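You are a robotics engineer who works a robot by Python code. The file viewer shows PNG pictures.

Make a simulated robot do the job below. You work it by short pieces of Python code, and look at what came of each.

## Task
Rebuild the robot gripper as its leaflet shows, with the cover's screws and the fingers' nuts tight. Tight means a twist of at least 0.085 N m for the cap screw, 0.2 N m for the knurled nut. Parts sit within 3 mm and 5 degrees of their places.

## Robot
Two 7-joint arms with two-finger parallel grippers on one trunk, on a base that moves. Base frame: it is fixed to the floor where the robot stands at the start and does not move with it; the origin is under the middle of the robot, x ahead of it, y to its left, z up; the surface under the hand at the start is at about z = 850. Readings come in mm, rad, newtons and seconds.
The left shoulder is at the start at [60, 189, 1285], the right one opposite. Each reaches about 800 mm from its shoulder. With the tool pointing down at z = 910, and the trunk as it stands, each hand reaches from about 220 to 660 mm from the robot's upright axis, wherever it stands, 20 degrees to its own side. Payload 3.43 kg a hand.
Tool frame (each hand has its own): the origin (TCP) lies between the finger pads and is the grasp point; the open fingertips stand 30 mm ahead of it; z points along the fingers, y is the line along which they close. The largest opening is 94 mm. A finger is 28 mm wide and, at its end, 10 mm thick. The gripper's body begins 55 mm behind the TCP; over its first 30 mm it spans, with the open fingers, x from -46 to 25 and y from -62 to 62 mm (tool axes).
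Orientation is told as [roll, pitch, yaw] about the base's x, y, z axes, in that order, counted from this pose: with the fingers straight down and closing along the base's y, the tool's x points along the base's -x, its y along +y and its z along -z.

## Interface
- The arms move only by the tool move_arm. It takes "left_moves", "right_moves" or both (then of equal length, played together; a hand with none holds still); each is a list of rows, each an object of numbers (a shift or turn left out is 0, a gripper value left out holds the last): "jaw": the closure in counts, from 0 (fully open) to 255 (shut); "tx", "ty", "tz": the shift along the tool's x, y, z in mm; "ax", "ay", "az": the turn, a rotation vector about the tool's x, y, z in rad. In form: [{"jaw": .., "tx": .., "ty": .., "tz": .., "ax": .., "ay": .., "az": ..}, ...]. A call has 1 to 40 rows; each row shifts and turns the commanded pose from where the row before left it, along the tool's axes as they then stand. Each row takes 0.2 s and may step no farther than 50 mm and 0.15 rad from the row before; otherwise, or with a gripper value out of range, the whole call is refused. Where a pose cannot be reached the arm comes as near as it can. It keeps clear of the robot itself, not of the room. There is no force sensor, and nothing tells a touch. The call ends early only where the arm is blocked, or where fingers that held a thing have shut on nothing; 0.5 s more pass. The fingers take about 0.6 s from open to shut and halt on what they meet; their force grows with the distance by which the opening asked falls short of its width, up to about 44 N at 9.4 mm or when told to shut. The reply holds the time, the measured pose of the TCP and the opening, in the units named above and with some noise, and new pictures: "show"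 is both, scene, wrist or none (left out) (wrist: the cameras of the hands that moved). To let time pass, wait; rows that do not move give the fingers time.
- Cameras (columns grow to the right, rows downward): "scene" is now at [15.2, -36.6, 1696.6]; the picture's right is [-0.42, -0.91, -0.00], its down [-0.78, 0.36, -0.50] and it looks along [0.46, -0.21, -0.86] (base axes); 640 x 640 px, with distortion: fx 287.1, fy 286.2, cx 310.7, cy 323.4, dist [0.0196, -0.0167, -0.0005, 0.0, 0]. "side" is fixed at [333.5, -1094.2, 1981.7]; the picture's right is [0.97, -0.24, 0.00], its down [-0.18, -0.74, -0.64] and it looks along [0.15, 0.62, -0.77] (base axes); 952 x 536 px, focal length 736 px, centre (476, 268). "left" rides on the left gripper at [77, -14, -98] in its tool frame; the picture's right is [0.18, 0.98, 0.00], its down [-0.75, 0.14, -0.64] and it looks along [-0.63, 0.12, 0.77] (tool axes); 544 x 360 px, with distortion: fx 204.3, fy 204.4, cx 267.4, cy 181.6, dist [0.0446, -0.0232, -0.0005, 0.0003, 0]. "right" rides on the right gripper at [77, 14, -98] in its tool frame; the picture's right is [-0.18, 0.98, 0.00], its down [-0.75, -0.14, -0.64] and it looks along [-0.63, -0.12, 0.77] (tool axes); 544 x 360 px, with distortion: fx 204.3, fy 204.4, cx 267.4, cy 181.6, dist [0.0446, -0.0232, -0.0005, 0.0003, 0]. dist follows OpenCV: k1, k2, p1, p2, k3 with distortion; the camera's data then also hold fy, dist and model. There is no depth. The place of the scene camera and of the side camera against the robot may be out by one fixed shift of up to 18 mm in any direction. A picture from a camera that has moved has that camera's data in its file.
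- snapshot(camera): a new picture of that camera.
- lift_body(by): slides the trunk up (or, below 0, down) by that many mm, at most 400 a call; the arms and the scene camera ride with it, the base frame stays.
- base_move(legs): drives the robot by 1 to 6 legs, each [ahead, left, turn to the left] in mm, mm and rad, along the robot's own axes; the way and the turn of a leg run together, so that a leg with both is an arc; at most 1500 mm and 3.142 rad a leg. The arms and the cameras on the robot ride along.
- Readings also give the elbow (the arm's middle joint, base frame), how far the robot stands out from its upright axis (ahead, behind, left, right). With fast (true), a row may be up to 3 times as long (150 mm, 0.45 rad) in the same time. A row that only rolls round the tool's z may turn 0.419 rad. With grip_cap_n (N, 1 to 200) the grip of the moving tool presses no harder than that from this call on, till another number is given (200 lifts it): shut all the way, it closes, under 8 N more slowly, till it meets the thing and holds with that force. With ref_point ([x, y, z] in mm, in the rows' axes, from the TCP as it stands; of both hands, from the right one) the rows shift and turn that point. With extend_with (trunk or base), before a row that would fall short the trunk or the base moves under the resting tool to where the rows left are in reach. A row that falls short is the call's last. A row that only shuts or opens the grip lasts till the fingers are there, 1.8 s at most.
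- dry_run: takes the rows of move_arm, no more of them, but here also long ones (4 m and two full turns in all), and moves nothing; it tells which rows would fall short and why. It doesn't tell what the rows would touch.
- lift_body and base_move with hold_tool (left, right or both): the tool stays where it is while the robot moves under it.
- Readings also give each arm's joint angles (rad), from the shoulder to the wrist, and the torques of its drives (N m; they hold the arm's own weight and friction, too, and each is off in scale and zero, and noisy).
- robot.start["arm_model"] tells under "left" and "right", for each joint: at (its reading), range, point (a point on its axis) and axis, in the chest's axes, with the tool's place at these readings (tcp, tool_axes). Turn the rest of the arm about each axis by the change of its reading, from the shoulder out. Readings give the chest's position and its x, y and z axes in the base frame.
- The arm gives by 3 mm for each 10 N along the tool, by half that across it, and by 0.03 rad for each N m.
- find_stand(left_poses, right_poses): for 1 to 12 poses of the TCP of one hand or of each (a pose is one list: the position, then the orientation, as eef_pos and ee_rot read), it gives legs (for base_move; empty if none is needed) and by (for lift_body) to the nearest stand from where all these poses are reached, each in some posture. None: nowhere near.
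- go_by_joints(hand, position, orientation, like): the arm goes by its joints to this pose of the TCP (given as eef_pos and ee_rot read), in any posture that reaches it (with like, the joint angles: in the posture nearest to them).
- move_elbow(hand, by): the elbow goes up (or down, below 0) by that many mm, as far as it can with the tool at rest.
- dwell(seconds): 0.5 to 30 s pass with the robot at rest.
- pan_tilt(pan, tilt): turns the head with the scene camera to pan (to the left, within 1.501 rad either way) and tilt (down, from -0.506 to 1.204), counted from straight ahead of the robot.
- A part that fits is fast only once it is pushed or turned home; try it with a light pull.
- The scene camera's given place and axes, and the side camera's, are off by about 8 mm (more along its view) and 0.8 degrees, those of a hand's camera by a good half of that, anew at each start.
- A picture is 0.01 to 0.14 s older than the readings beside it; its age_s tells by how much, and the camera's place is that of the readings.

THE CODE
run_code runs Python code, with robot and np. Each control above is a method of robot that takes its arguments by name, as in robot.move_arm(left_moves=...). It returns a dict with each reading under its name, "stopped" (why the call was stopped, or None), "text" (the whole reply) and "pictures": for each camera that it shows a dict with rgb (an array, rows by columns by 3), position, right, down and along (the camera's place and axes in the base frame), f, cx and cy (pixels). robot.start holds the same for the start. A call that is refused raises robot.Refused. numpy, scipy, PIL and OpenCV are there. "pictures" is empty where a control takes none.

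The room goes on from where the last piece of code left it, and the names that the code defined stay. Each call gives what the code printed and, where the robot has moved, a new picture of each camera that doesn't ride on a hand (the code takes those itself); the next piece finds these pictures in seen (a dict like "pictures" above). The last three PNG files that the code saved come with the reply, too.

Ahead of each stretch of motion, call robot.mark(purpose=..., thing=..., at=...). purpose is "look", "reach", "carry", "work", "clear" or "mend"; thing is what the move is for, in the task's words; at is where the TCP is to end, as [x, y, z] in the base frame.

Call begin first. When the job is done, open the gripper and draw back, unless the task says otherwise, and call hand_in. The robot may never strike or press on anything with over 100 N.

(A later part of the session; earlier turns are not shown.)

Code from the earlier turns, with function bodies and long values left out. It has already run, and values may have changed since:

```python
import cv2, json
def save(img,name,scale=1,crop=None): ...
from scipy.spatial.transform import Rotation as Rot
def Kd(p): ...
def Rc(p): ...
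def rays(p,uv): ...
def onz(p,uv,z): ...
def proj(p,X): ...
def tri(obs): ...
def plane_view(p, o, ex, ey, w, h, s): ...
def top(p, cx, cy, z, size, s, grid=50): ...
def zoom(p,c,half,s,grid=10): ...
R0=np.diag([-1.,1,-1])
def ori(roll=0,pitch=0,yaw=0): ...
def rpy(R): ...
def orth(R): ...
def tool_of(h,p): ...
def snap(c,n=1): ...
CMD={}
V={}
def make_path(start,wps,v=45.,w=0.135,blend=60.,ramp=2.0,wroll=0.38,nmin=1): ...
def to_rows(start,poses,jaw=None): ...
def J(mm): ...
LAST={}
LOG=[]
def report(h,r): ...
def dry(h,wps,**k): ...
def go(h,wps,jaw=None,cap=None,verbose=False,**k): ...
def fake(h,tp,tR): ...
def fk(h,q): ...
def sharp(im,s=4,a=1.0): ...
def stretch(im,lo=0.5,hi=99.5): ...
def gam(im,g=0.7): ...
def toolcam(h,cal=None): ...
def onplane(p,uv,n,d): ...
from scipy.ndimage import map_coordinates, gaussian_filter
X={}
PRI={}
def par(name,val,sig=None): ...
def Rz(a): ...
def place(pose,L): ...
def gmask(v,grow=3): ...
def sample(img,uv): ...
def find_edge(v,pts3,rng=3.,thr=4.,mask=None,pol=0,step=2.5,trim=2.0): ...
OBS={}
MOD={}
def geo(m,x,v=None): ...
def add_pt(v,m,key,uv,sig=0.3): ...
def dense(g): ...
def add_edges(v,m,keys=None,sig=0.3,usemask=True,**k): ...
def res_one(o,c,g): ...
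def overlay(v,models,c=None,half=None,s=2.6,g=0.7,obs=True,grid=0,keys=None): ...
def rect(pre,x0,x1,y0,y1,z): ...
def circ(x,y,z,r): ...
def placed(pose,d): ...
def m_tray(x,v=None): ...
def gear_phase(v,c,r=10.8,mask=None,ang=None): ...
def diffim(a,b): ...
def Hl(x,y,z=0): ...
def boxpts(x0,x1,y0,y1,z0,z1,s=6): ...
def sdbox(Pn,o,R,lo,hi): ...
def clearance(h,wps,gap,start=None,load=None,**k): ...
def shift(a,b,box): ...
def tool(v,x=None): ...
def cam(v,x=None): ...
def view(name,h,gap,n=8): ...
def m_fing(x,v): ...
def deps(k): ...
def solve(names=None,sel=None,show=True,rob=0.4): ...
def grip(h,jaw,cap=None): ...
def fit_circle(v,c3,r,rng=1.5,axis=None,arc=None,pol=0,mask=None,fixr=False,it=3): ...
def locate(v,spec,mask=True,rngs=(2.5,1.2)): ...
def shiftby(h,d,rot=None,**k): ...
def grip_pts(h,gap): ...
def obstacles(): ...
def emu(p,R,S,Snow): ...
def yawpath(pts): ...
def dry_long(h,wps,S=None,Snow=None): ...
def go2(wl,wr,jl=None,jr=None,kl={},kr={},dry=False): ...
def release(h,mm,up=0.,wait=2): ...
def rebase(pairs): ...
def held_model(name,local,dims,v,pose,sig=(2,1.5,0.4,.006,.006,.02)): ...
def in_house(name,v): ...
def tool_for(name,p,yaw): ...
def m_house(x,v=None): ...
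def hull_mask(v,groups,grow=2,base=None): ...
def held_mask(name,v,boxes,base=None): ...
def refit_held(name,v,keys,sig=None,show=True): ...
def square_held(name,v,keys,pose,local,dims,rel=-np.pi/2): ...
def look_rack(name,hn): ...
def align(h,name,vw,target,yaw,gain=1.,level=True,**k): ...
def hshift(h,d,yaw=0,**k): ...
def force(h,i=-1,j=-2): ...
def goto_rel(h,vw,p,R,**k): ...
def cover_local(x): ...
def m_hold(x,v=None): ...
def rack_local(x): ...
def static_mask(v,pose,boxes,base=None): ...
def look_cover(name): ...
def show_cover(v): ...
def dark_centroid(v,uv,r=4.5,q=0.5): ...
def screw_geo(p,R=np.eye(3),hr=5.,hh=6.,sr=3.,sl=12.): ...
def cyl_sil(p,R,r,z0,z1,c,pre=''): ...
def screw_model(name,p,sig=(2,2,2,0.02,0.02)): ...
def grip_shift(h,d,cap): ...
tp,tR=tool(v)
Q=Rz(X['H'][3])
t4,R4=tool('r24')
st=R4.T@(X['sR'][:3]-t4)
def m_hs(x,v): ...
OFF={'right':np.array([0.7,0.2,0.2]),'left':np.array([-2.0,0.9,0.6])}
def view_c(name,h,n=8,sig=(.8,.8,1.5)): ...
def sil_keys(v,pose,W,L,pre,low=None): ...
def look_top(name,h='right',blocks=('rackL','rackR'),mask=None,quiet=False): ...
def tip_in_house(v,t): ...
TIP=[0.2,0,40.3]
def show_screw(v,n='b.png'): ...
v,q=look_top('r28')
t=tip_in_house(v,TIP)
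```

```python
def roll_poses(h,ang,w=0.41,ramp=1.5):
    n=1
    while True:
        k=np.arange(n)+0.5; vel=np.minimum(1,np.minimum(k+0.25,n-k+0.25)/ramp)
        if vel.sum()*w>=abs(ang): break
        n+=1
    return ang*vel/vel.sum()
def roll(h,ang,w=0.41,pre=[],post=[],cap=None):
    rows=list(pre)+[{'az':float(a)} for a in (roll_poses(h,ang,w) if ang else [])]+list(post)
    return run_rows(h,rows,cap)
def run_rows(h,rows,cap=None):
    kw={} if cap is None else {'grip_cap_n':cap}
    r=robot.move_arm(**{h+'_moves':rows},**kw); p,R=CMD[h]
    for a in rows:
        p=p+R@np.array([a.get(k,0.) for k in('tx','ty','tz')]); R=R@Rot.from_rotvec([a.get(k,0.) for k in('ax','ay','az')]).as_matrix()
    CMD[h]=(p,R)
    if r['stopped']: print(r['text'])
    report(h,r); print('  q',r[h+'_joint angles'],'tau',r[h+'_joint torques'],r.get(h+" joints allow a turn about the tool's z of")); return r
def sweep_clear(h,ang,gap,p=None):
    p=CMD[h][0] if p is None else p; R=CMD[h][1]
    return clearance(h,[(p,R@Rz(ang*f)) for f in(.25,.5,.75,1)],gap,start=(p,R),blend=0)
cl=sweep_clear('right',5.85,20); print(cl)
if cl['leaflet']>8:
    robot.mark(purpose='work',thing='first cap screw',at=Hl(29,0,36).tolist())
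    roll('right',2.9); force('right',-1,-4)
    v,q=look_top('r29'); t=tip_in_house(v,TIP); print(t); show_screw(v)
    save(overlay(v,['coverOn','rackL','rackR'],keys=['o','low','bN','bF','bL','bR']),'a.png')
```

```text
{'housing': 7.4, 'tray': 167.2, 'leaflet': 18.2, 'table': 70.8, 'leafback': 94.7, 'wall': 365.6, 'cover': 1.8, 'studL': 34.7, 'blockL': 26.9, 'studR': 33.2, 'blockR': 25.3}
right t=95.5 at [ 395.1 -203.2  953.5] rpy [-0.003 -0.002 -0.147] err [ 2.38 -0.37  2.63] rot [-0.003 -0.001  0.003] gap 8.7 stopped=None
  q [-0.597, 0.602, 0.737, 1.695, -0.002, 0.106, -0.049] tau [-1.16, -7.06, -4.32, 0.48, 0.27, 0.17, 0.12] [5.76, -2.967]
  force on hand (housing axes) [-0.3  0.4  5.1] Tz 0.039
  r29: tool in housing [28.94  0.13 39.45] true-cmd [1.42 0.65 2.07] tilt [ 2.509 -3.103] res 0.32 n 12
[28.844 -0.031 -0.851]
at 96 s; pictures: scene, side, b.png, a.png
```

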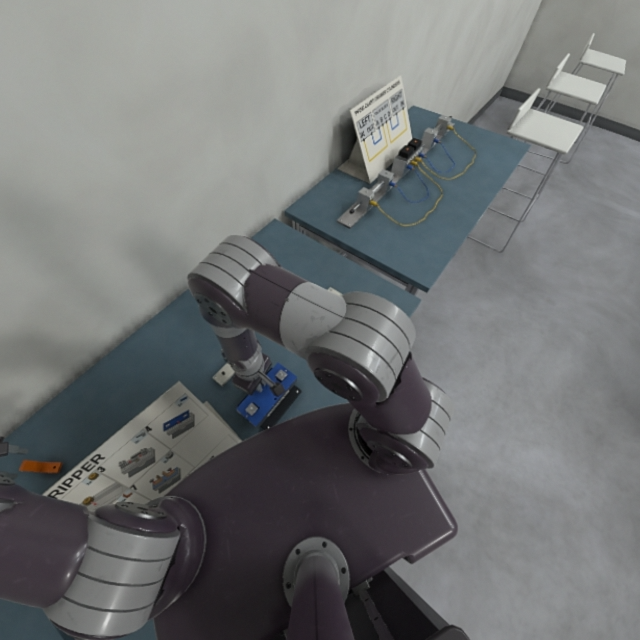

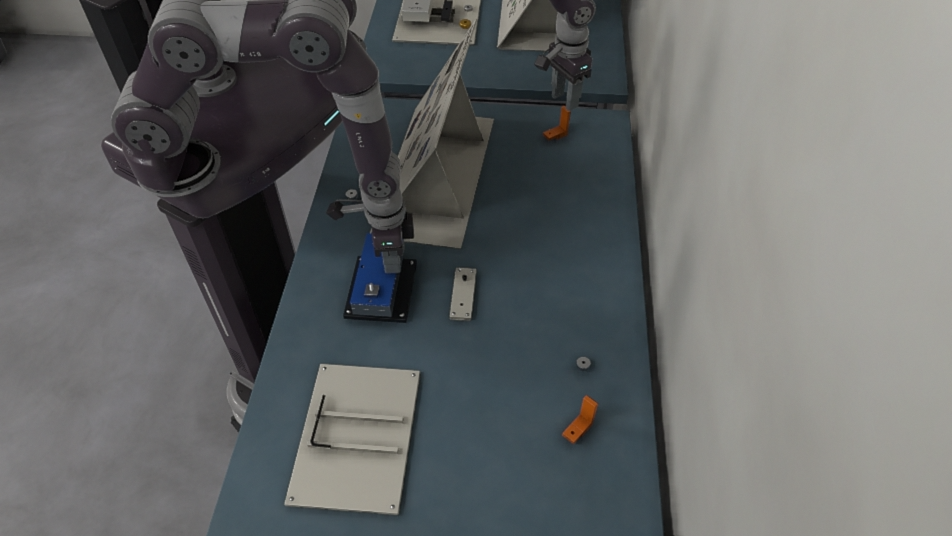

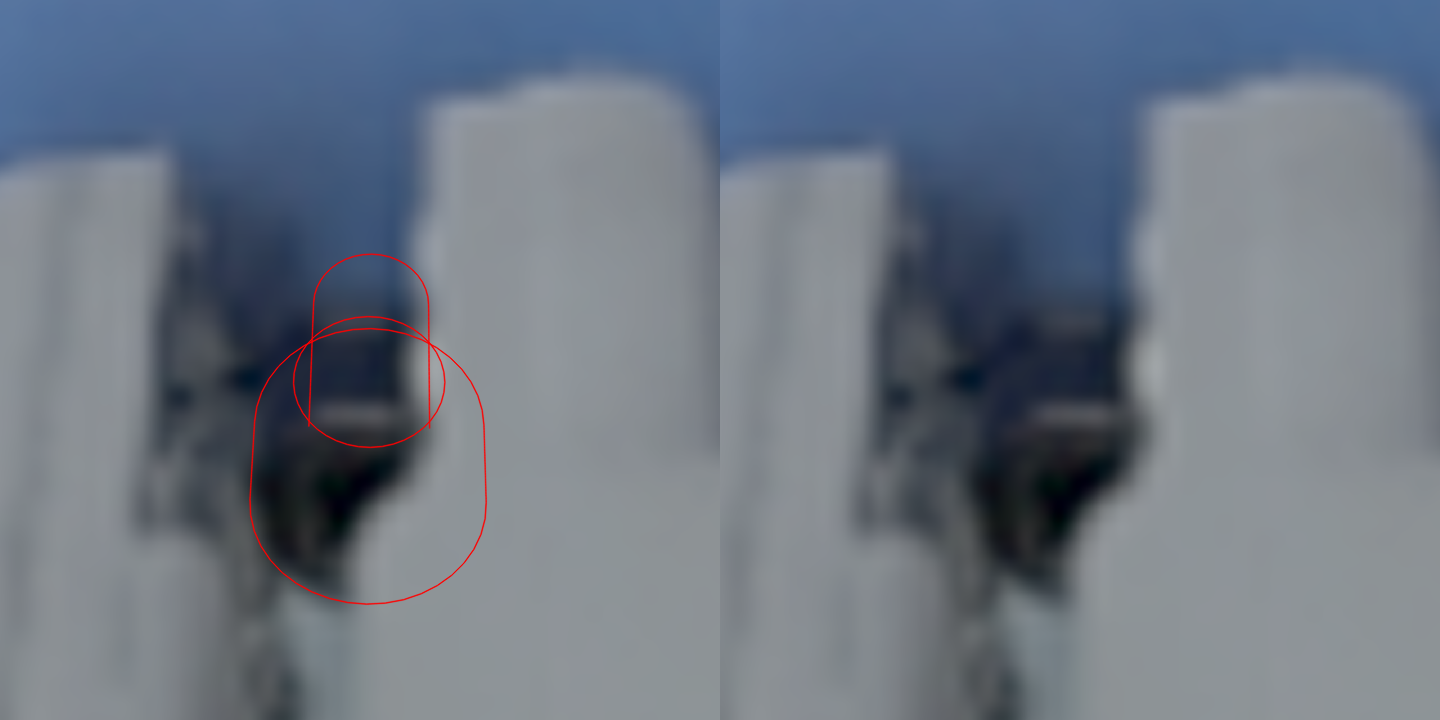

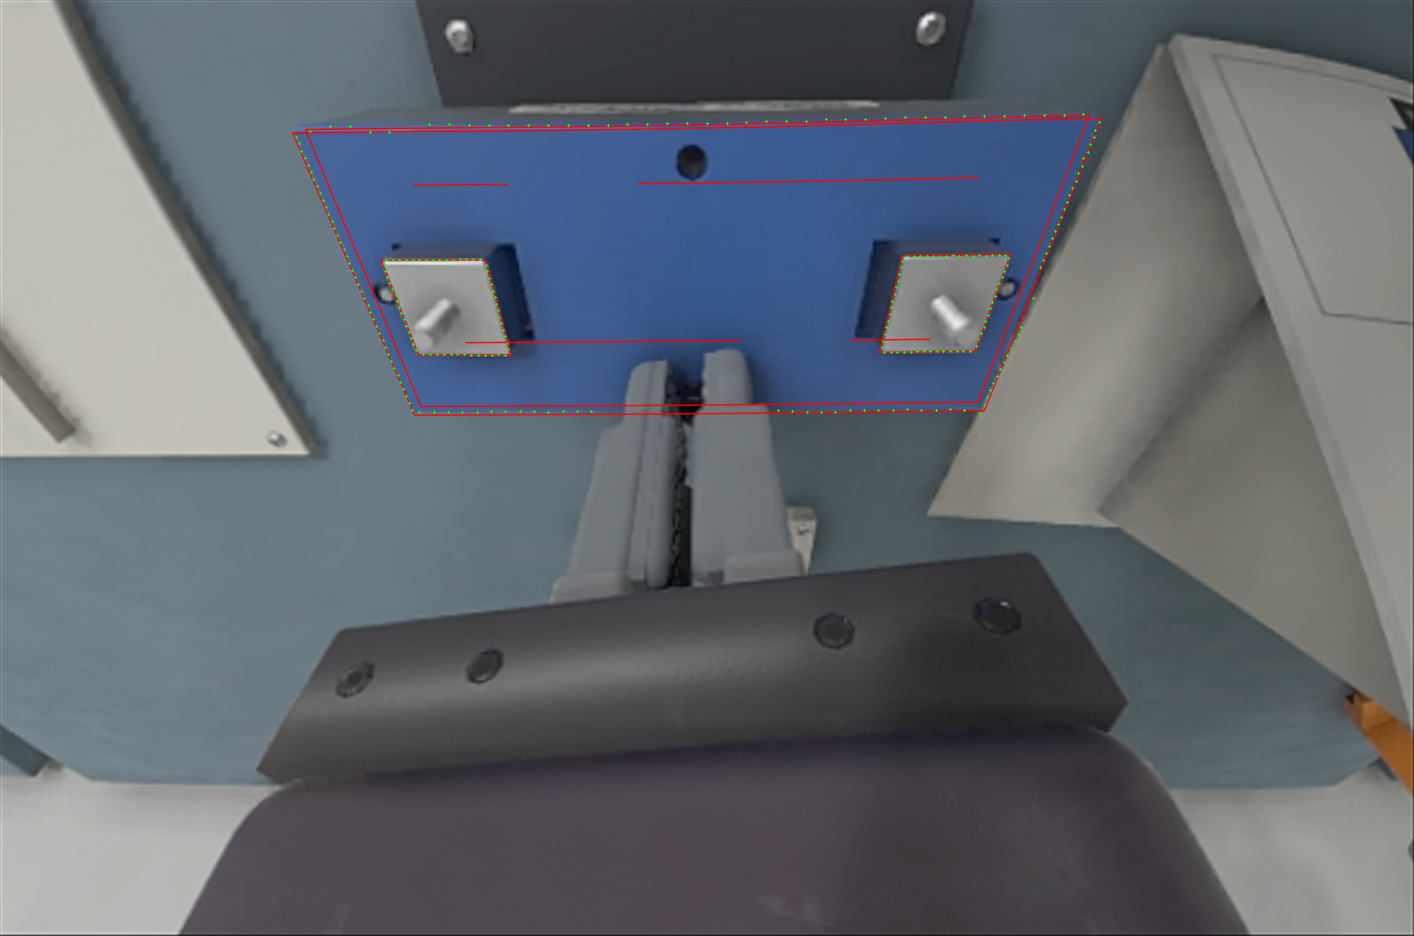

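```python
roll('right',2.98); force('right',-1,-5)
v,q=look_top('r30'); t=tip_in_house(v,TIP); print(t); show_screw(v)
solve(show=['CC','KL','KR','Kd','Cd','Ct','right','H'])
for v in ['r26','r27','r28','r29','r30']: print(v,tip_in_house(v,TIP),V[v]['eef'][2],V[v]['tp'][2])
for k in ['KL','KR','CC']: print(k,Rz(X['H'][3]).T@(X[k][:3]-X['H'][:3]),X[k][3]-X['H'][3])
```

```text
right t=97.7 at [ 393.8 -204.3  953.9] rpy [ 0.001  0.002 -3.127] err [ 1.08 -1.47  3.07] rot [-0.001 -0.002  0.003] gap 8.7 stopped=None
  q [-0.599, 0.611, 0.752, 1.676, 0.01, 0.096, 2.918] tau [-1.42, -7.37, -3.52, 1.24, 0.29, 0.4, 0.06] [2.793, -5.934]
  force on hand (housing axes) [ 2.2 -0.1  3.4] Tz -0.013
  r30: tool in housing [28.17 -0.52 39.31] true-cmd [ 0.65 -0.    1.93] tilt [ 2.597 -0.222] res 0.35 n 11
[28.467 -0.465 -0.99 ]
CC [ 366.6818 -193.7813  918.608    -0.3176    0.0006   -0.0005] +- [0.119 0.113 0.223 0.001 0.001 0.001]
Cd [35.8179 84.7775 12.2602 43.3561 72.6009 28.8807  3.2001 78.9888  2.6537] +- [0.052 0.096 0.049 0.173 0.094 0.057 0.036 0.092 0.03 ]
Ct [4.7278] +- [0.085]
H [ 366.7278 -193.8011  913.4308   -0.315 ] +- [0.105 0.103 0.24  0.001]
KL [ 385.7028 -137.2191  900.1486   -0.3228] +- [0.125 0.123 0.202 0.002]
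KR [ 348.0432 -250.8217  899.8334    2.8251] +- [0.133 0.132 0.214 0.003]
Kd [21.7717 11.9256 74.0546 12.88   11.9227 11.9354 27.0394 43.2165 12.4   ] +- [0.076 0.121 0.091 0.152 0.026 0.026 0.163 1.119 1.   ]
right [ 3.4038  2.121  -1.9395  0.0079  0.0016  0.0009] +- [0.161 0.121 0.239 0.001 0.001 0.001]
median |res| {'right0': 0.12, 'r2': 0.12, 'side0': 0.14, 'left0': 0.17, 'lf1': 0.13, 'r4': 0.11, 'r3': 0.12, 'side3': 0.17, 'r5': 0.14, 'r7': 0.12, 'r8': 0.12, 'r9': 0.14, 'r10': 0.15, 'l3': 0.2, 'l4': 0.15, 'r12': 0.13, 'r11': 0.12, 'l5': 0.15, 'l6': 0.1, 'l7': 0.17, 'l8': 0.16, 'l9': 0.17, 'l10': 0.16, 'l11': 0.14, 'l13': 0.1, 'l14': 0.13, 'l16': 0.11, 'l17': 0.15, 'l18': 0.11, 'l19': 0.16, 'l20': 0.16, 'r13': 0.18, 'r14': 0.18, 'r15': 0.1, 'l12': 0.12, 'l21': 0.17, 'r16': 0.1, 'r17': 0.09, 'r18': 0.13, 'r19': 0.1, 'r20': 0.1, 'r21': 0.12, 'r22': 0.14, 'r23': 0.11, 'r24': 0.13, 'r25': 0.27, 'r26': 0.26, 'r27': 0.2, 'r28': 0.2, 'r29': 0.18, 'r30': 0.33}
bad [(('right0', 'cover', 'hR'), -0.58), (('side0', 'cover', 'hL'), -0.14), (('left0', 'house', 'fR'), 0.55), (('right0', 'fing', 'tipp'), 0.68), (('r4', 'house', 'oF'), 0.91), (('r5', 'house', 'iR'), -0.68), (('l3', 'rack2', 'cHeel'), -0.59), (('r2', 'rack1', 'cHeel'), 0.51), (('l20', 'house', 'iN'), 0.58), (('r13', 'cover', 'wlN'), 1.01), (('r14', 'hc', 'wlN'), -0.44), (('l12', 'rackL', 'bF'), 0.52), (('l7', 'sL', 'nA'), 0.49), (('r25', 'coverOn', 'lowF'), -0.44), (('r25', 'rackR', 'bR'), 0.69), (('r26', 'coverOn', 'lowF'), 0.14), (('r26', 'rackL', 'bN'), -0.17), (('r27', 'rackR', 'bR'), 0.51), (('r28', 'rackR', 'bR'), 0.62), (('r30', 'rackR', 'bF'), -1.35), (('r30', 'rackR', 'bR'), 0.59)]
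r26 [29.065  0.218  7.177] 959.8 959.4980400778174
r27 [29.164 -0.019  1.69 ] 954.8 955.0909692195315
r28 [29.417 -0.023  0.299] 953.6 953.3822295776764
r29 [28.853 -0.083 -0.653] 952.7 953.4696035630787
r30 [28.501 -0.424 -0.853] 952.3 953.904805510817
KL [  0.509  59.677 -13.282] -0.007805496993701144
KR [ -0.097 -60.004 -13.597] 3.140167042511771
CC [-0.05   0.005  5.177] -0.0025839560885277946
at 98 s; pictures: scene, side, b.png
```

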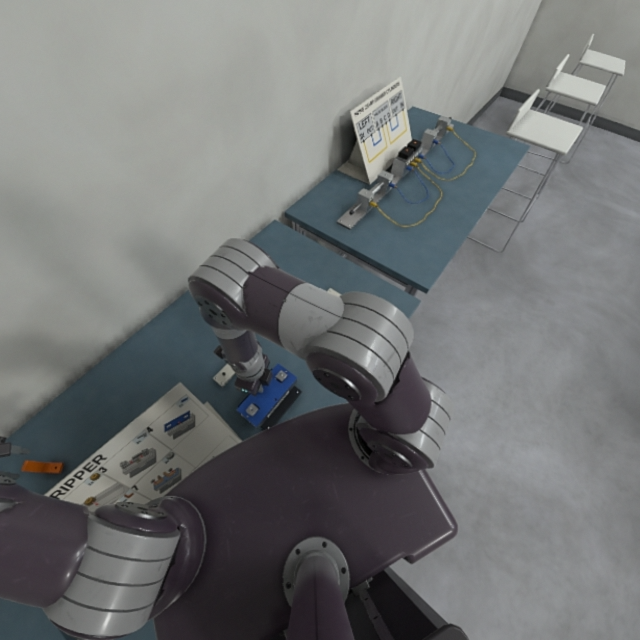

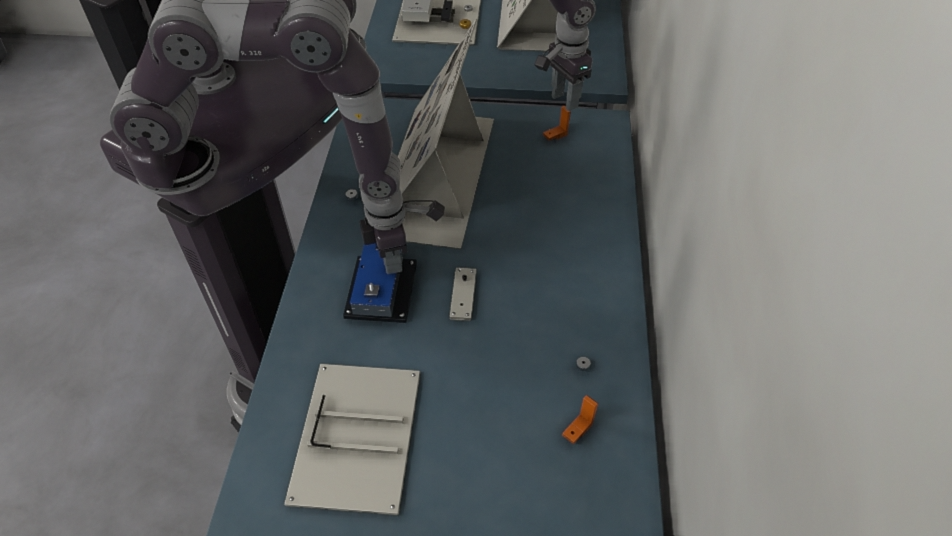

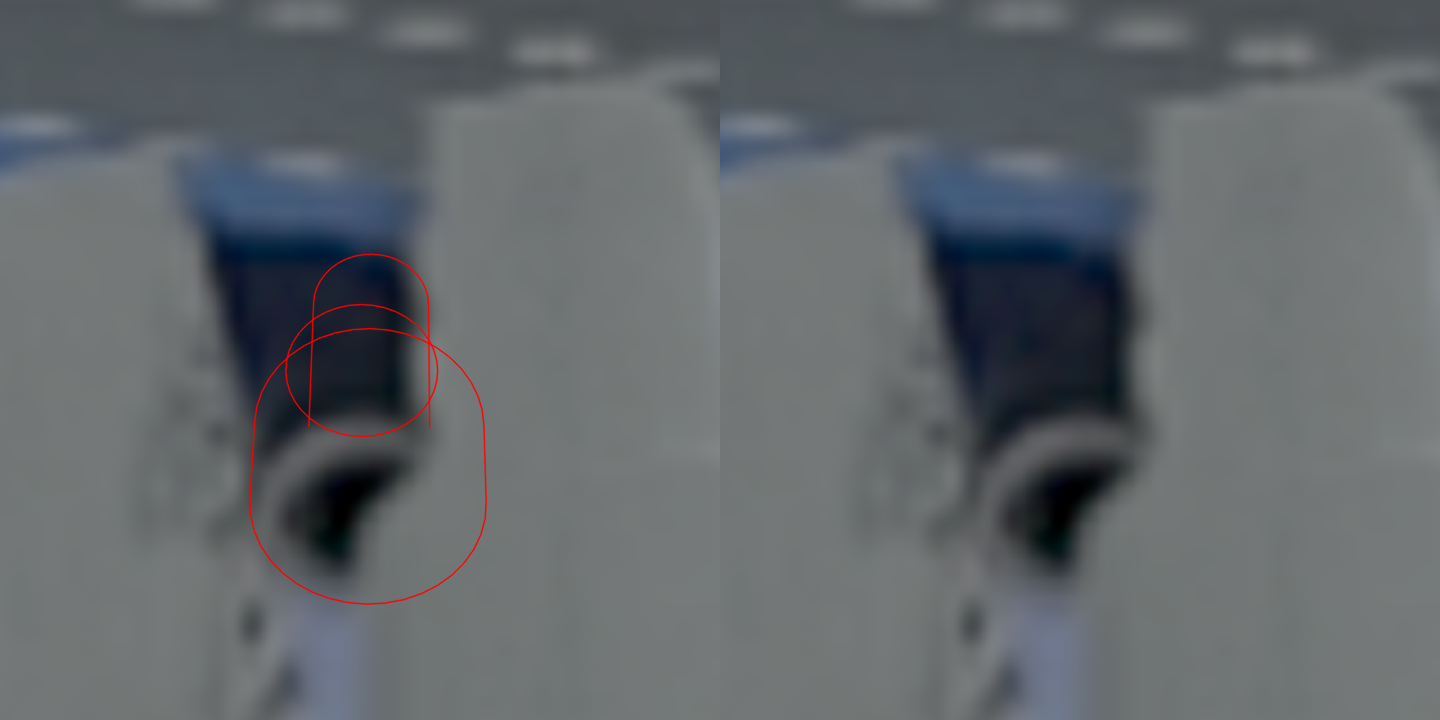

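```python
def unwind(h,ang,mm,up):
    return roll(h,-ang,pre=[{'jaw':J(mm),'tz':-float(up)},{'tz':0.}])
def head_height(v,name,xy,z0):
    screw_model(name,Hl(xy[0],xy[1],z0),sig=(0.12,0.12,2,0.002,0.002))
    for k in [k for k in OBS if k[1]==name]: del OBS[k]
    add_pt(v,name,'c',dark_centroid(v,proj(cam(v),X[name][:3]),4.2),0.3)
    for rg in (2,1.2):
        add_edges(v,name,['far'],rng=rg,usemask=gmask(v,0)); solve([name],show=False)
    q=Rz(X['H'][3]).T@(X[name][:3]-X['H'][:3]); tp,tR=tool(v); t=tR.T@(X[name][:3]-tp); print('  head top in housing',q,'in tool',t)
    im=np.hstack([overlay(v,[name],(267,152),(20,20),16,g=0.5,keys=['far','near','sA','sB','c']),zoom(gam(V[v]['rgb'],0.5),(267,152),(20,20),16,0)]); save(im,'b.png')
    for k in [k for k in OBS if k[1]==name]: del OBS[k]
    return q,t
unwind('right',5.85,18,1.9)
v,q=look_top('r31'); hq,ht=head_height(v,'sF',(29,0),15)
```

```text
right t=101.8 at [ 394.7 -203.7  951.6] rpy [-0.004 -0.002  2.728] err [ 1.93 -0.88 -1.11] rot [0.004 0.001 0.007] gap 17.7 stopped=None
  q [-0.595, 0.576, 0.787, 1.656, 0.035, 0.122, -2.964] tau [-1.56, -8.97, -5.32, -0.5, 0.25, -0.01, 0.05] [6.283, 0.0]
  r31: tool in housing [27.75 -0.13 38.8 ] true-cmd [ 0.22  0.37 -0.51] tilt [-2.24   2.969] res 0.17 n 10
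  head top in housing [29.028  0.078 14.588] in tool [ 1.311 -0.27  24.207]
at 102 s; pictures: scene, side, b.png
```

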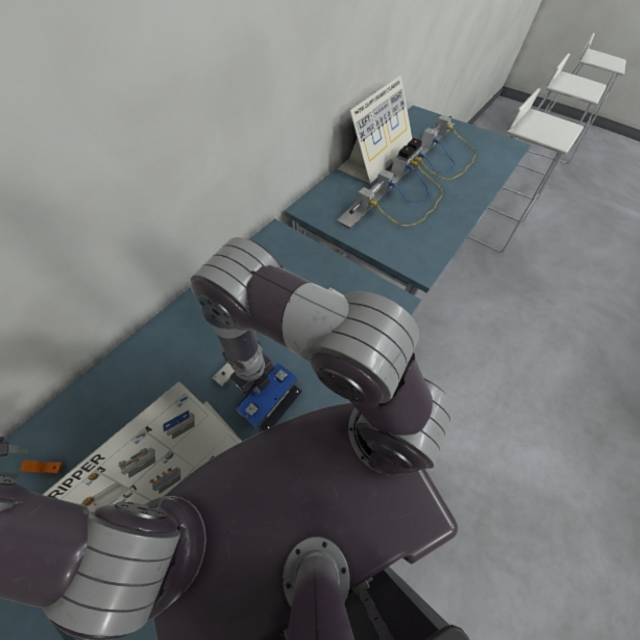

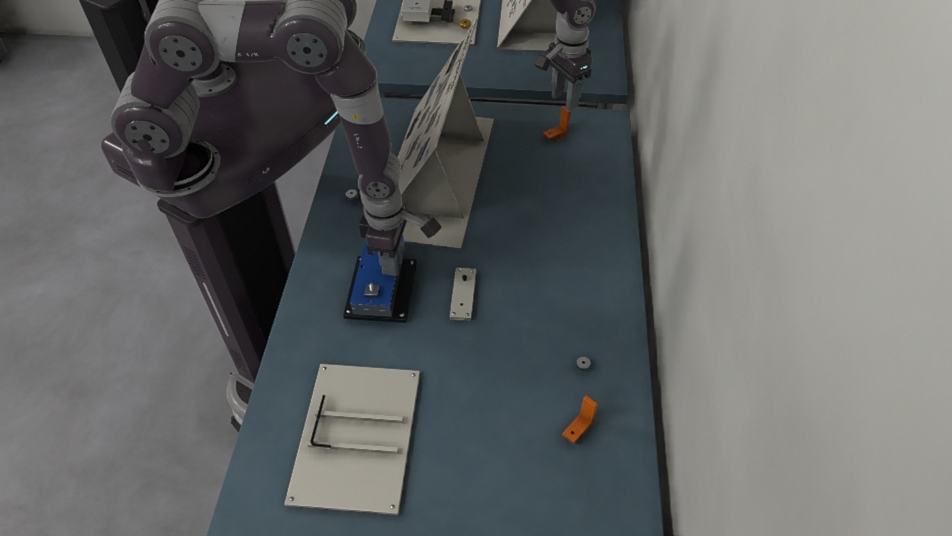

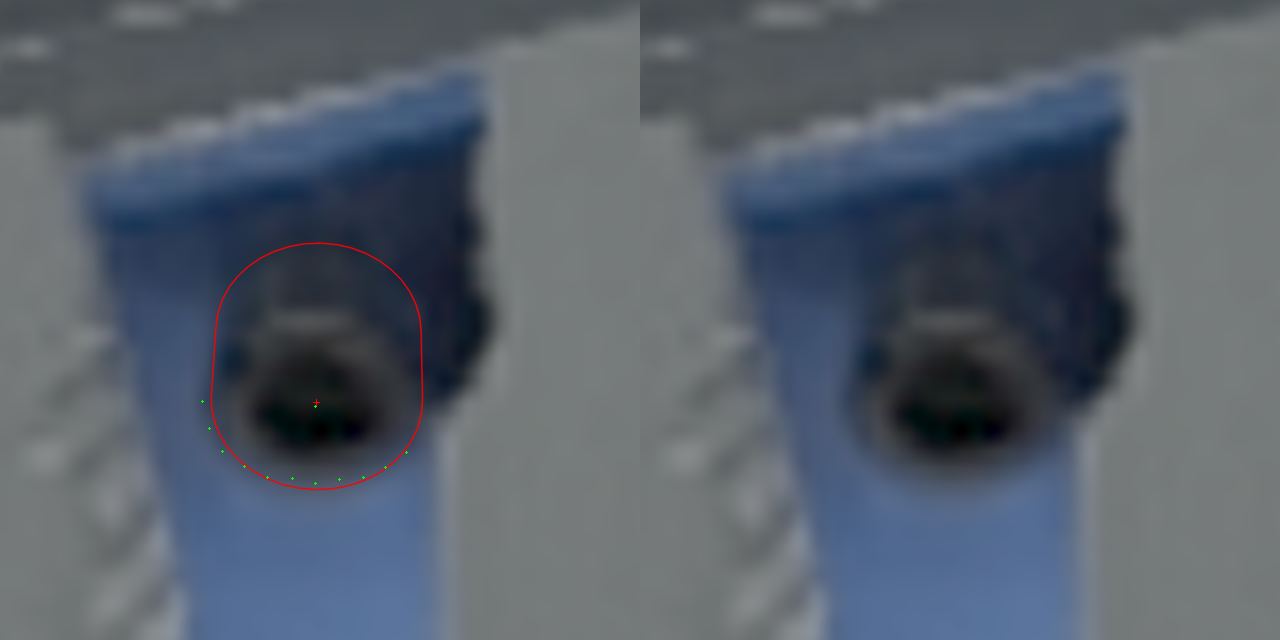

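```python
CNT=[31]
def nv(h='right'): CNT[0]+=1; return h[0]+str(CNT[0])
def sweep(h,ht,ang,cap,depth=25.0,feed=1.0):
    d=[0.75*ht[0],0.6*ht[1],ht[2]-depth]
    r=roll(h,ang-0.14,pre=[{'tx':float(d[0]),'ty':float(d[1]),'tz':float(d[2])},{'jaw':255},{'tz':feed,'az':0.14}],cap=cap)
    return r
r=sweep('right',ht,5.85,30); force('right',-1,-2)
v,q=look_top(nv()); show_screw(v,'a.png')
if r['right_joint torques'][6]<0.17:
    unwind('right',5.85,18,0.3)
    v,q=look_top(nv()); hq,ht=head_height(v,'sF',(29,0),hq[2]-1)
```

```text
right t=105.9 at [ 394.  -204.7  952.8] rpy [-0.002  0.002 -3.131] err [ 0.3  -1.68  0.28] rot [ 0.002 -0.002 -0.001] gap 8.7 stopped=None
  q [-0.593, 0.66, 0.642, 1.758, 0.065, 0.079, 2.868] tau [-0.62, -9.11, -5.55, -0.33, 0.1, 0.04, 0.09] [2.793, -5.934]
  force on hand (housing axes) [ 0.1  3.1 -1.4] Tz 0.021
  r32: tool in housing [28.91 -0.38 38.78] true-cmd [ 0.39  0.07 -0.32] tilt [0.679 3.958] res 0.29 n 12
right t=110.2 at [ 394.6 -204.5  952.6] rpy [ 0.001 -0.005  2.727] err [ 0.92 -1.48 -0.18] rot [0.001 0.004 0.007] gap 17.5 stopped=None
  q [-0.599, 0.663, 0.627, 1.766, 0.007, 0.087, -2.93] tau [-1.42, -9.64, -5.31, -0.19, 0.17, -0.02, 0.08] [6.283, 0.0]
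  r33: tool in housing [28.92 -0.22 39.43] true-cmd [0.4  0.23 0.03] tilt [-4.842 -0.409] res 0.18 n 10
  head top in housing [29.015  0.048 13.603] in tool [ 0.193 -0.298 25.829]
at 110 s; pictures: scene, side, a.png, b.png
```

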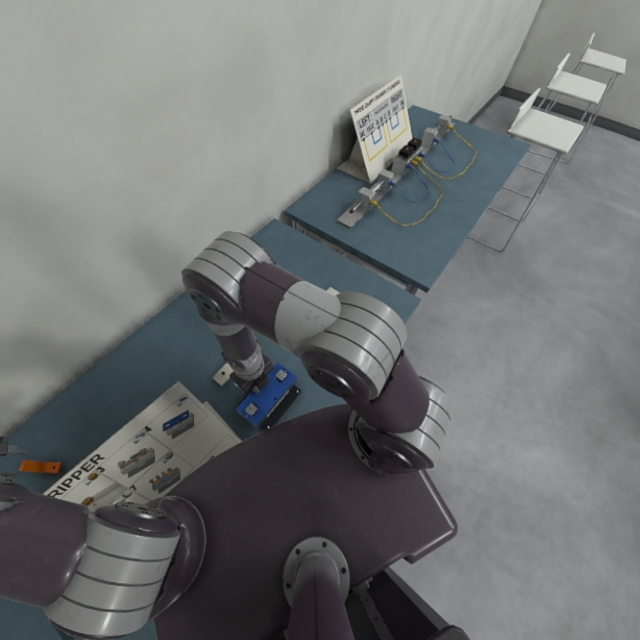

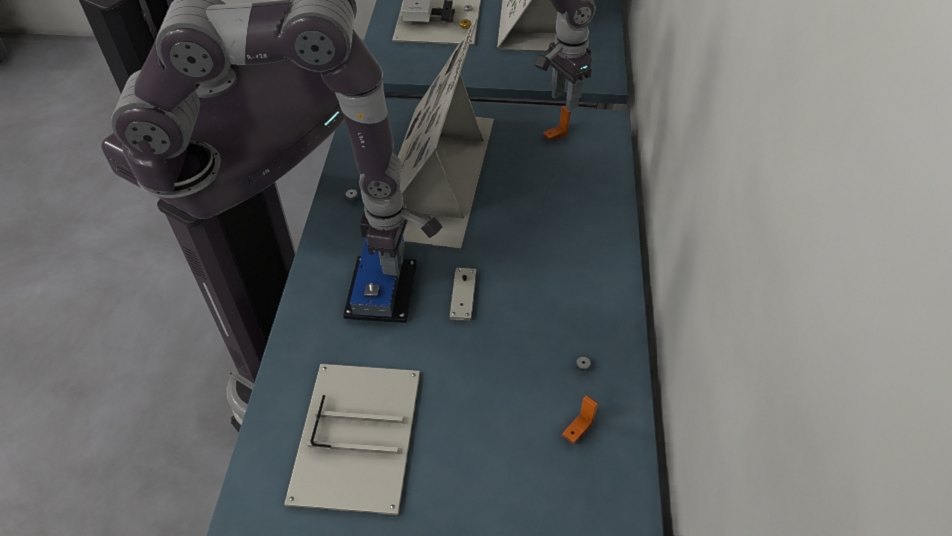

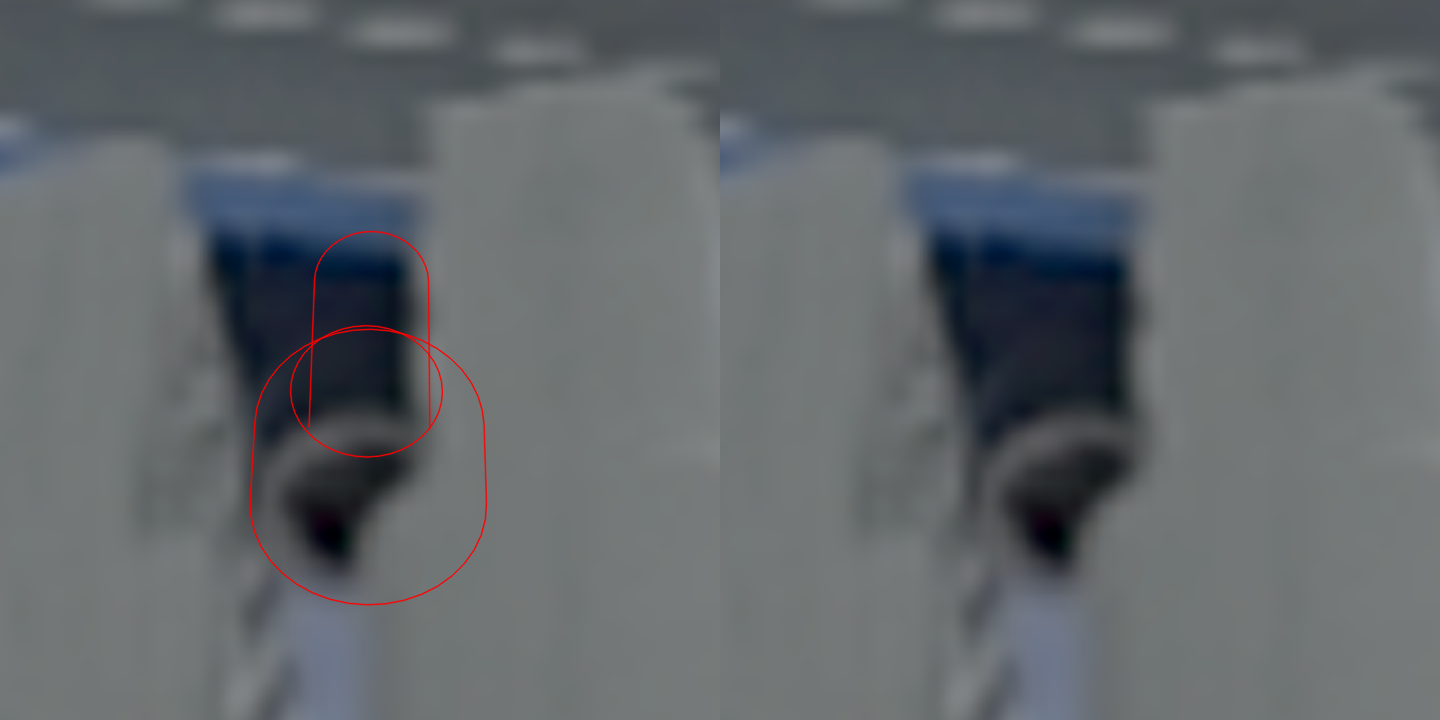

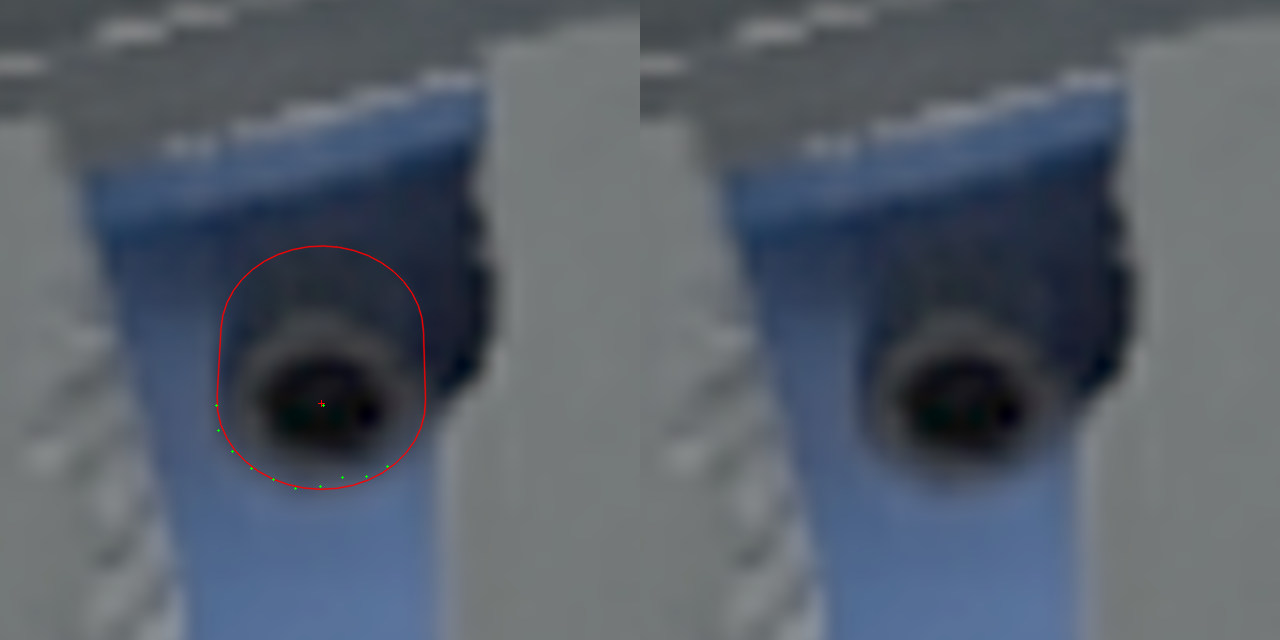

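```python
for i in range(2):
    r=sweep('right',ht,5.85,30)
    v,q=look_top(nv())
    if r['right_joint torques'][6]>0.17 or r['stopped']: break
    unwind('right',5.85,18,0.0)
    v,q=look_top(nv()); hq,ht=head_height(v,'sF',(29,0),hq[2]-1)
```

```text
right t=115.0 at [ 394.3 -203.6  950.9] rpy [-0.004 -0.001 -3.131] err [ 0.43 -0.64 -0.07] rot [ 0.004  0.001 -0.001] gap 8.3 stopped=None
  q [-0.597, 0.897, 0.199, 2.04, 1.03, 0.003, 1.902] tau [-2.0, -9.84, -4.77, 0.09, 0.2, -0.19, 0.06] [2.793, -6.283]
  r34: tool in housing [29.54 -0.03 37.85] true-cmd [0.86 0.25 0.28] tilt [-2.109  2.451] res 0.17 n 12
right t=119.9 at [ 393.6 -203.4  952.6] rpy [-0.001 -0.005  2.726] err [-0.29 -0.49  1.57] rot [0.002 0.004 0.006] gap 18.5 stopped=None
  q [-0.597, 0.916, 0.161, 2.066, -1.796, -0.002, -1.127] tau [-1.53, -10.11, -5.06, 0.03, 0.29, -0.04, 0.11] [6.283, -2.793]
  r35: tool in housing [28.45 -0.18 38.43] true-cmd [-0.23  0.1   0.86] tilt [-4.674  1.503] res 0.20 n 10
  head top in housing [29.009  0.027 12.224] in tool [ 0.659 -0.233 26.199]
right t=124.5 at [ 394.8 -203.   949.2] rpy [-0.002 -0.    -3.132] err [ 0.34 -0.01  0.43] rot [ 0.002  0.    -0.002] gap 8.7 stopped=None
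  q [-0.595, 0.883, 0.236, 2.018, 1.208, 0.003, 1.724] tau [-1.01, -10.03, -5.16, 0.2, 0.24, -0.56, 0.13] [2.793, -6.283]
  r36: tool in housing [29.5  -0.02 36.33] true-cmd [0.3  0.18 0.96] tilt [-1.083  3.279] res 0.21 n 12
right t=128.7 at [ 394.3 -204.5  948.9] rpy [ 0.002 -0.004  2.729] err [-0.14 -1.42  0.11] rot [-0.     0.005  0.009] gap 17.8 stopped=None
  q [-0.597, 0.913, 0.18, 2.051, -1.662, 0.0, -1.267] tau [-1.71, -9.6, -4.63, -0.2, 0.22, -0.06, 0.05] [6.283, -2.793]
  r37: tool in housing [29.06 -0.34 36.35] true-cmd [-0.13 -0.14  0.98] tilt [-5.196 -2.7  ] res 0.24 n 10
  head top in housing [29.018  0.067 11.758] in tool [ 0.043 -0.48  24.594]
at 129 s; pictures: scene, side, b.png
```

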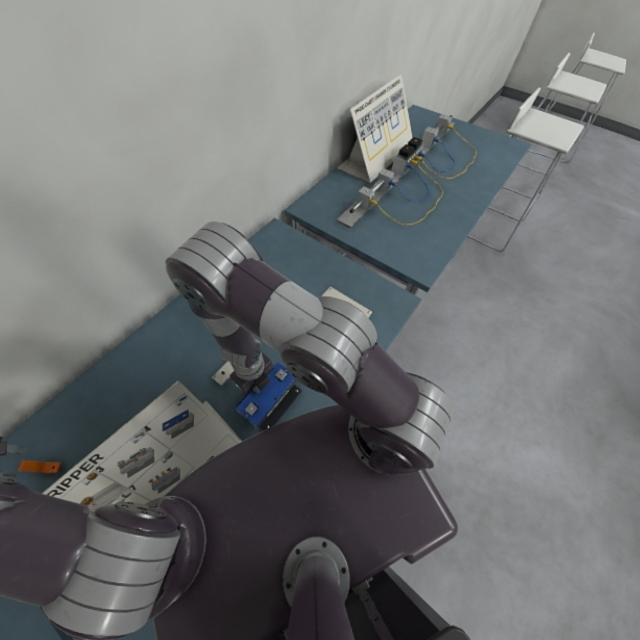

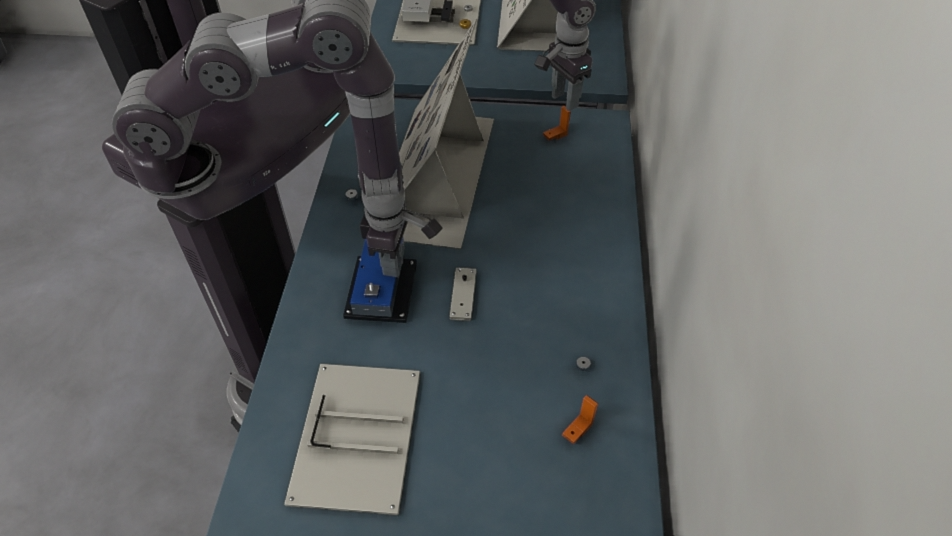

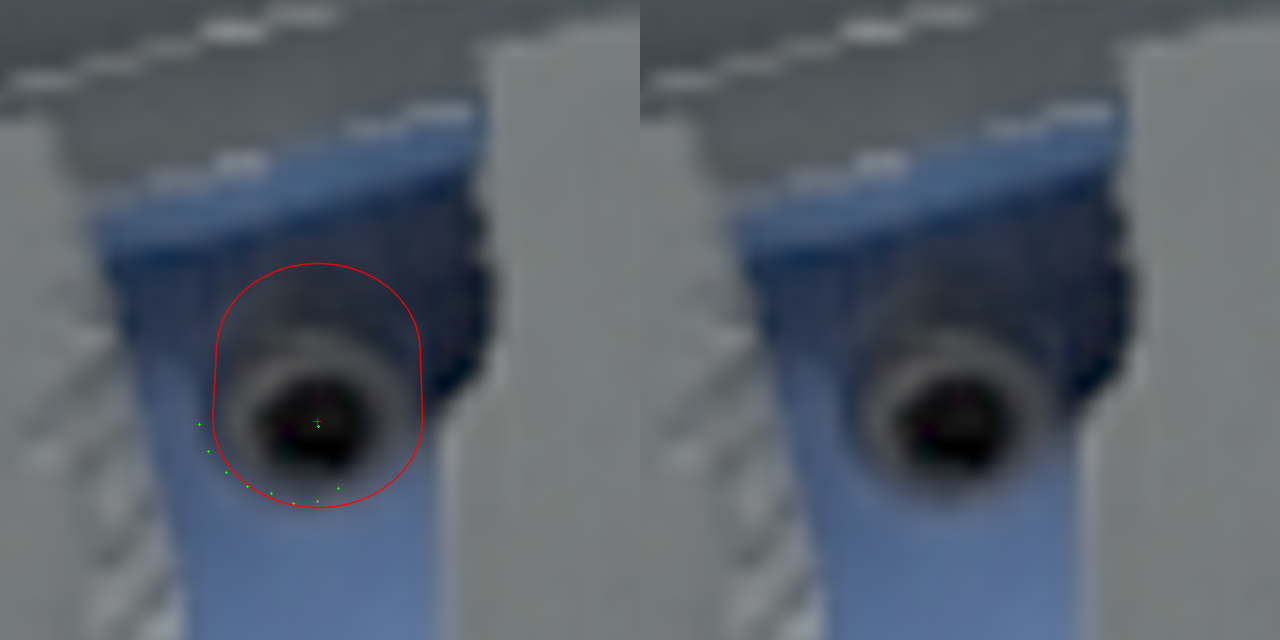

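```python
print([l[5][6] for l in LOG if l[0]=='right'])
r=sweep('right',ht,2.0,30,depth=25.3,feed=0.5); done=2.0
while r['right_joint torques'][6]<0.18 and done<5.7 and not r['stopped']:
    r=roll('right',0.96); done+=0.96
print(done)
v,q=look_top(nv()); show_screw(v,'a.png')
```

```text
[0.01, 0.12, 0.06, 0.1, 0.09, 0.09, 0.11, 0.06, 0.05, 0.07, 0.08, 0.15, 0.09, 0.02, 0.13, 0.07, 0.08, 0.1, 0.06, 0.03, 0.15, 0.15, 0.06, 0.07, 0.09, 0.07, 0.06, 0.08, 0.12, 0.06, 0.05, 0.09, 0.08, 0.06, 0.11, 0.13, 0.05]
right t=131.4 at [ 394.6 -203.3  949.4] rpy [-0.    -0.004  0.725] err [ 0.07 -0.5   0.41] rot [ 0.002 -0.003  0.005] gap 8.4 stopped=None
  q [-0.595, 0.918, 0.171, 2.056, -0.644, -0.007, -0.281] tau [-0.67, -9.51, -4.8, 0.36, 0.27, 0.17, 0.11] [6.283, -4.887]
right t=132.5 at [ 395.  -202.   950.2] rpy [ 0.    -0.001 -0.234] err [0.43 0.79 1.23] rot [ 0.    -0.001  0.006] gap 8.4 stopped=None
  q [-0.599, 0.918, 0.173, 2.056, -0.159, -0.007, 0.195] tau [-1.79, -8.87, -3.74, 0.74, 0.28, 0.42, 0.1] [5.76, -5.76]
right t=133.6 at [ 395.4 -203.7  950. ] rpy [-0.004 -0.    -1.2  ] err [ 0.81 -0.9   0.96] rot [-0.002  0.003  0.001] gap 8.4 stopped=None
  q [-0.599, 0.913, 0.18, 2.049, 0.332, -0.002, 0.668] tau [-1.7, -9.42, -4.55, 0.24, 0.28, 0.16, 0.12] [4.712, -6.283]
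right t=134.7 at [ 393.6 -203.7  949.1] rpy [-0.006 -0.    -2.155] err [-1.01 -0.92  0.09] rot [0.003 0.005 0.005] gap 8.4 stopped=None
  q [-0.597, 0.92, 0.169, 2.054, 0.817, 0.002, 1.14] tau [-1.64, -9.45, -4.82, 0.28, 0.28, 0.07, 0.12] [3.84, -6.283]
right t=135.9 at [ 393.5 -204.5  950.2] rpy [-0.002  0.001 -3.119] err [-1.03 -1.68  1.22] rot [ 0.002 -0.001  0.001] gap 8.4 stopped=None
  q [-0.597, 0.867, 0.264, 2.005, 1.309, 0.003, 1.611] tau [-1.86, -9.08, -4.77, 0.6, 0.27, -0.02, 0.14] [2.793, -6.283]
5.84
  r38: tool in housing [29.27 -0.17 36.29] true-cmd [ 0.02 -0.26  0.71] tilt [0.336 3.874] res 0.20 n 12
at 136 s; pictures: scene, side, a.png
```

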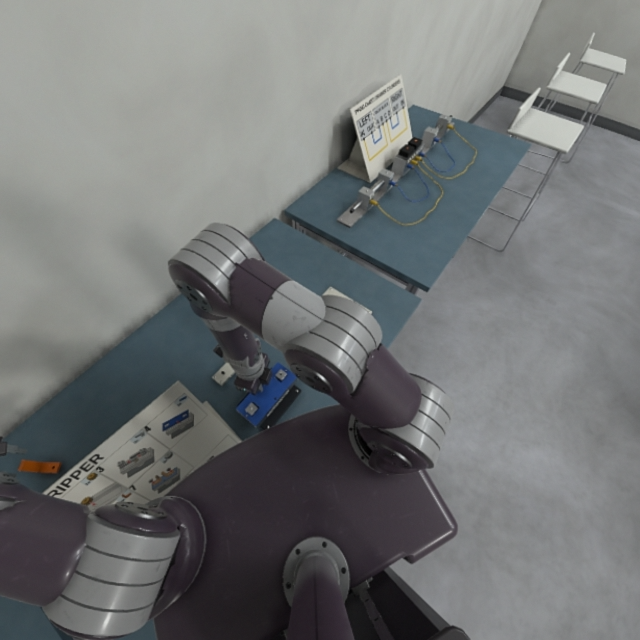

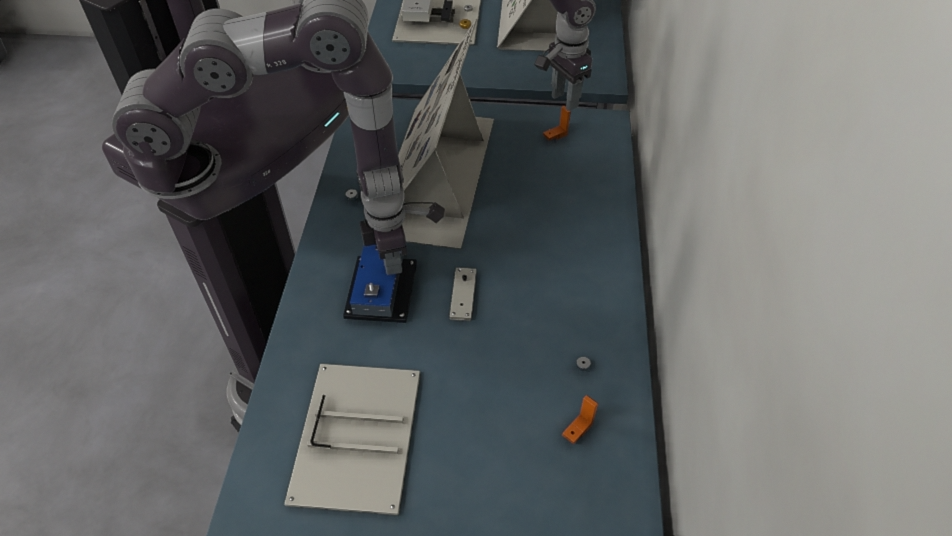

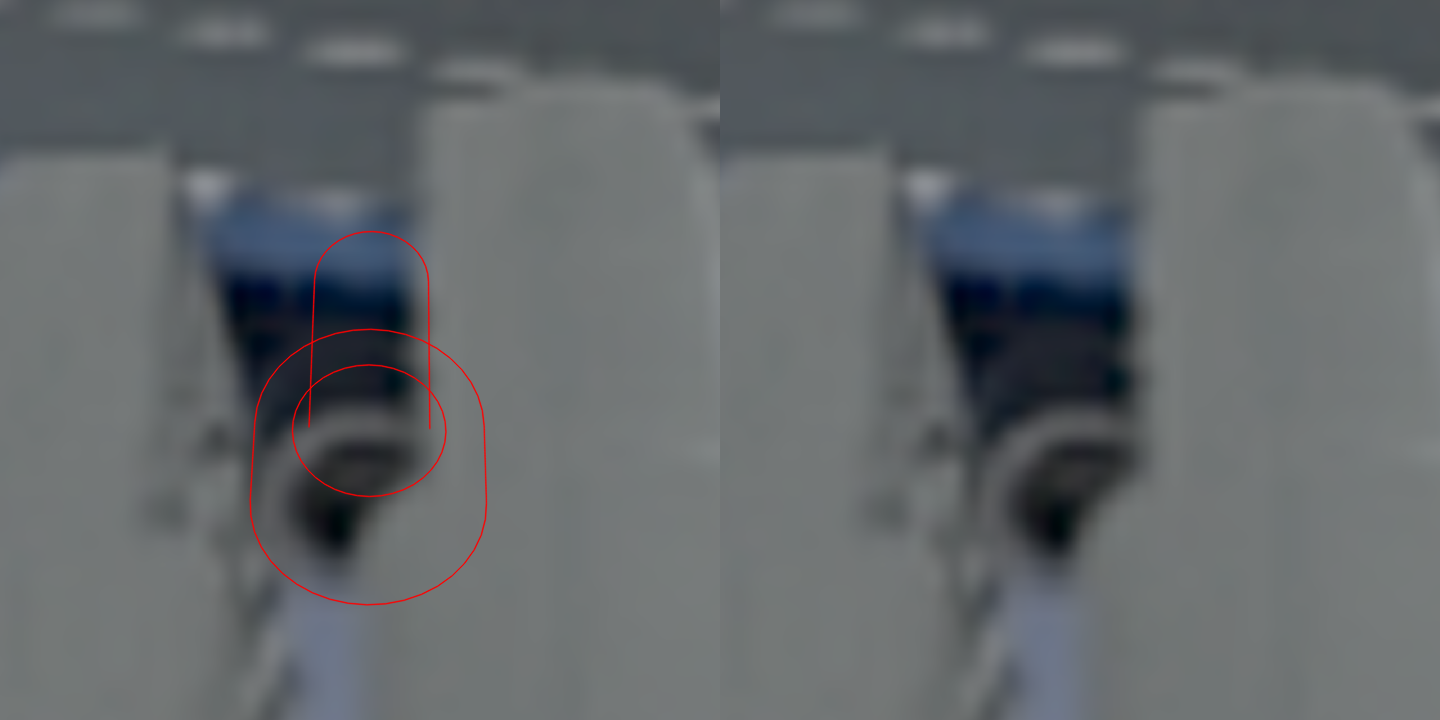

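```python
def head_view(v,c,size=14,s=24):
    cc=cam(v); u,w=np.meshgrid((np.arange(size*s)-size*s/2)/s,(np.arange(size*s)-size*s/2)/s)
    Q=Rz(X['H'][3]); Pn=np.array(c)+u[...,None]*(-Q[:,1])+w[...,None]*(-Q[:,0]); m=proj(cc,Pn).astype(np.float32)
    return cv2.remap(cc['rgbf'],m[...,0],m[...,1],cv2.INTER_LANCZOS4)
def hex_phase(v,xy,z):
    cc=cam(v); c=onz(cc,dark_centroid(v,proj(cc,Hl(xy[0],xy[1],z)),4.4),X['H'][2]+z)
    a=np.linspace(0,2*np.pi,120,endpoint=False); F=0; g=cc['rgbf']@[0.3,0.59,0.11]
    for r in (2.4,2.7,3.0):
        uv=proj(cc,c+r*np.c_[np.cos(a),np.sin(a),0*a]); s=map_coordinates(g,[uv[:,1],uv[:,0]],order=3); F+=(-(s-s.mean())*np.exp(6j*a)).mean()/3
    im=head_view(v,c)@[0.3,0.59,0.11]; return np.degrees(np.angle(F)/6)%60,abs(F),np.repeat(np.clip(im*3.5,0,255).astype(np.uint8)[...,None],3,2)
ims=[]
for v,z in [('r31',14.6),('r33',13.6),('r35',12.6),('r37',11.6)]:
    a,m,im=hex_phase(v,(29,0),z); print(v,a,m); ims.append(im)
save(np.hstack(ims),'a.png')
V['sd']=snap('side',12); X['Wd'][3]=10; PRI['Wd'][0][3]=10; X['sF'][:3]=Hl(29,0,11)
save(np.hstack([overlay('sd',['sF'],Hl(29,0,8),15,20,keys=['far','near','sA','sB'],obs=False),zoom(gam(V['sd']['rgb']),proj(cam('sd'),Hl(29,0,8)),15,20,0)]),'b.png')
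```

```text
r31 25.891928833752313 0.15305389134677266
r33 45.25558410492784 0.29219796304684753
r35 46.31652144463574 0.33738724497056377
r37 46.34860922202661 0.47455489271296997
at 136 s; pictures: a.png, b.png
```

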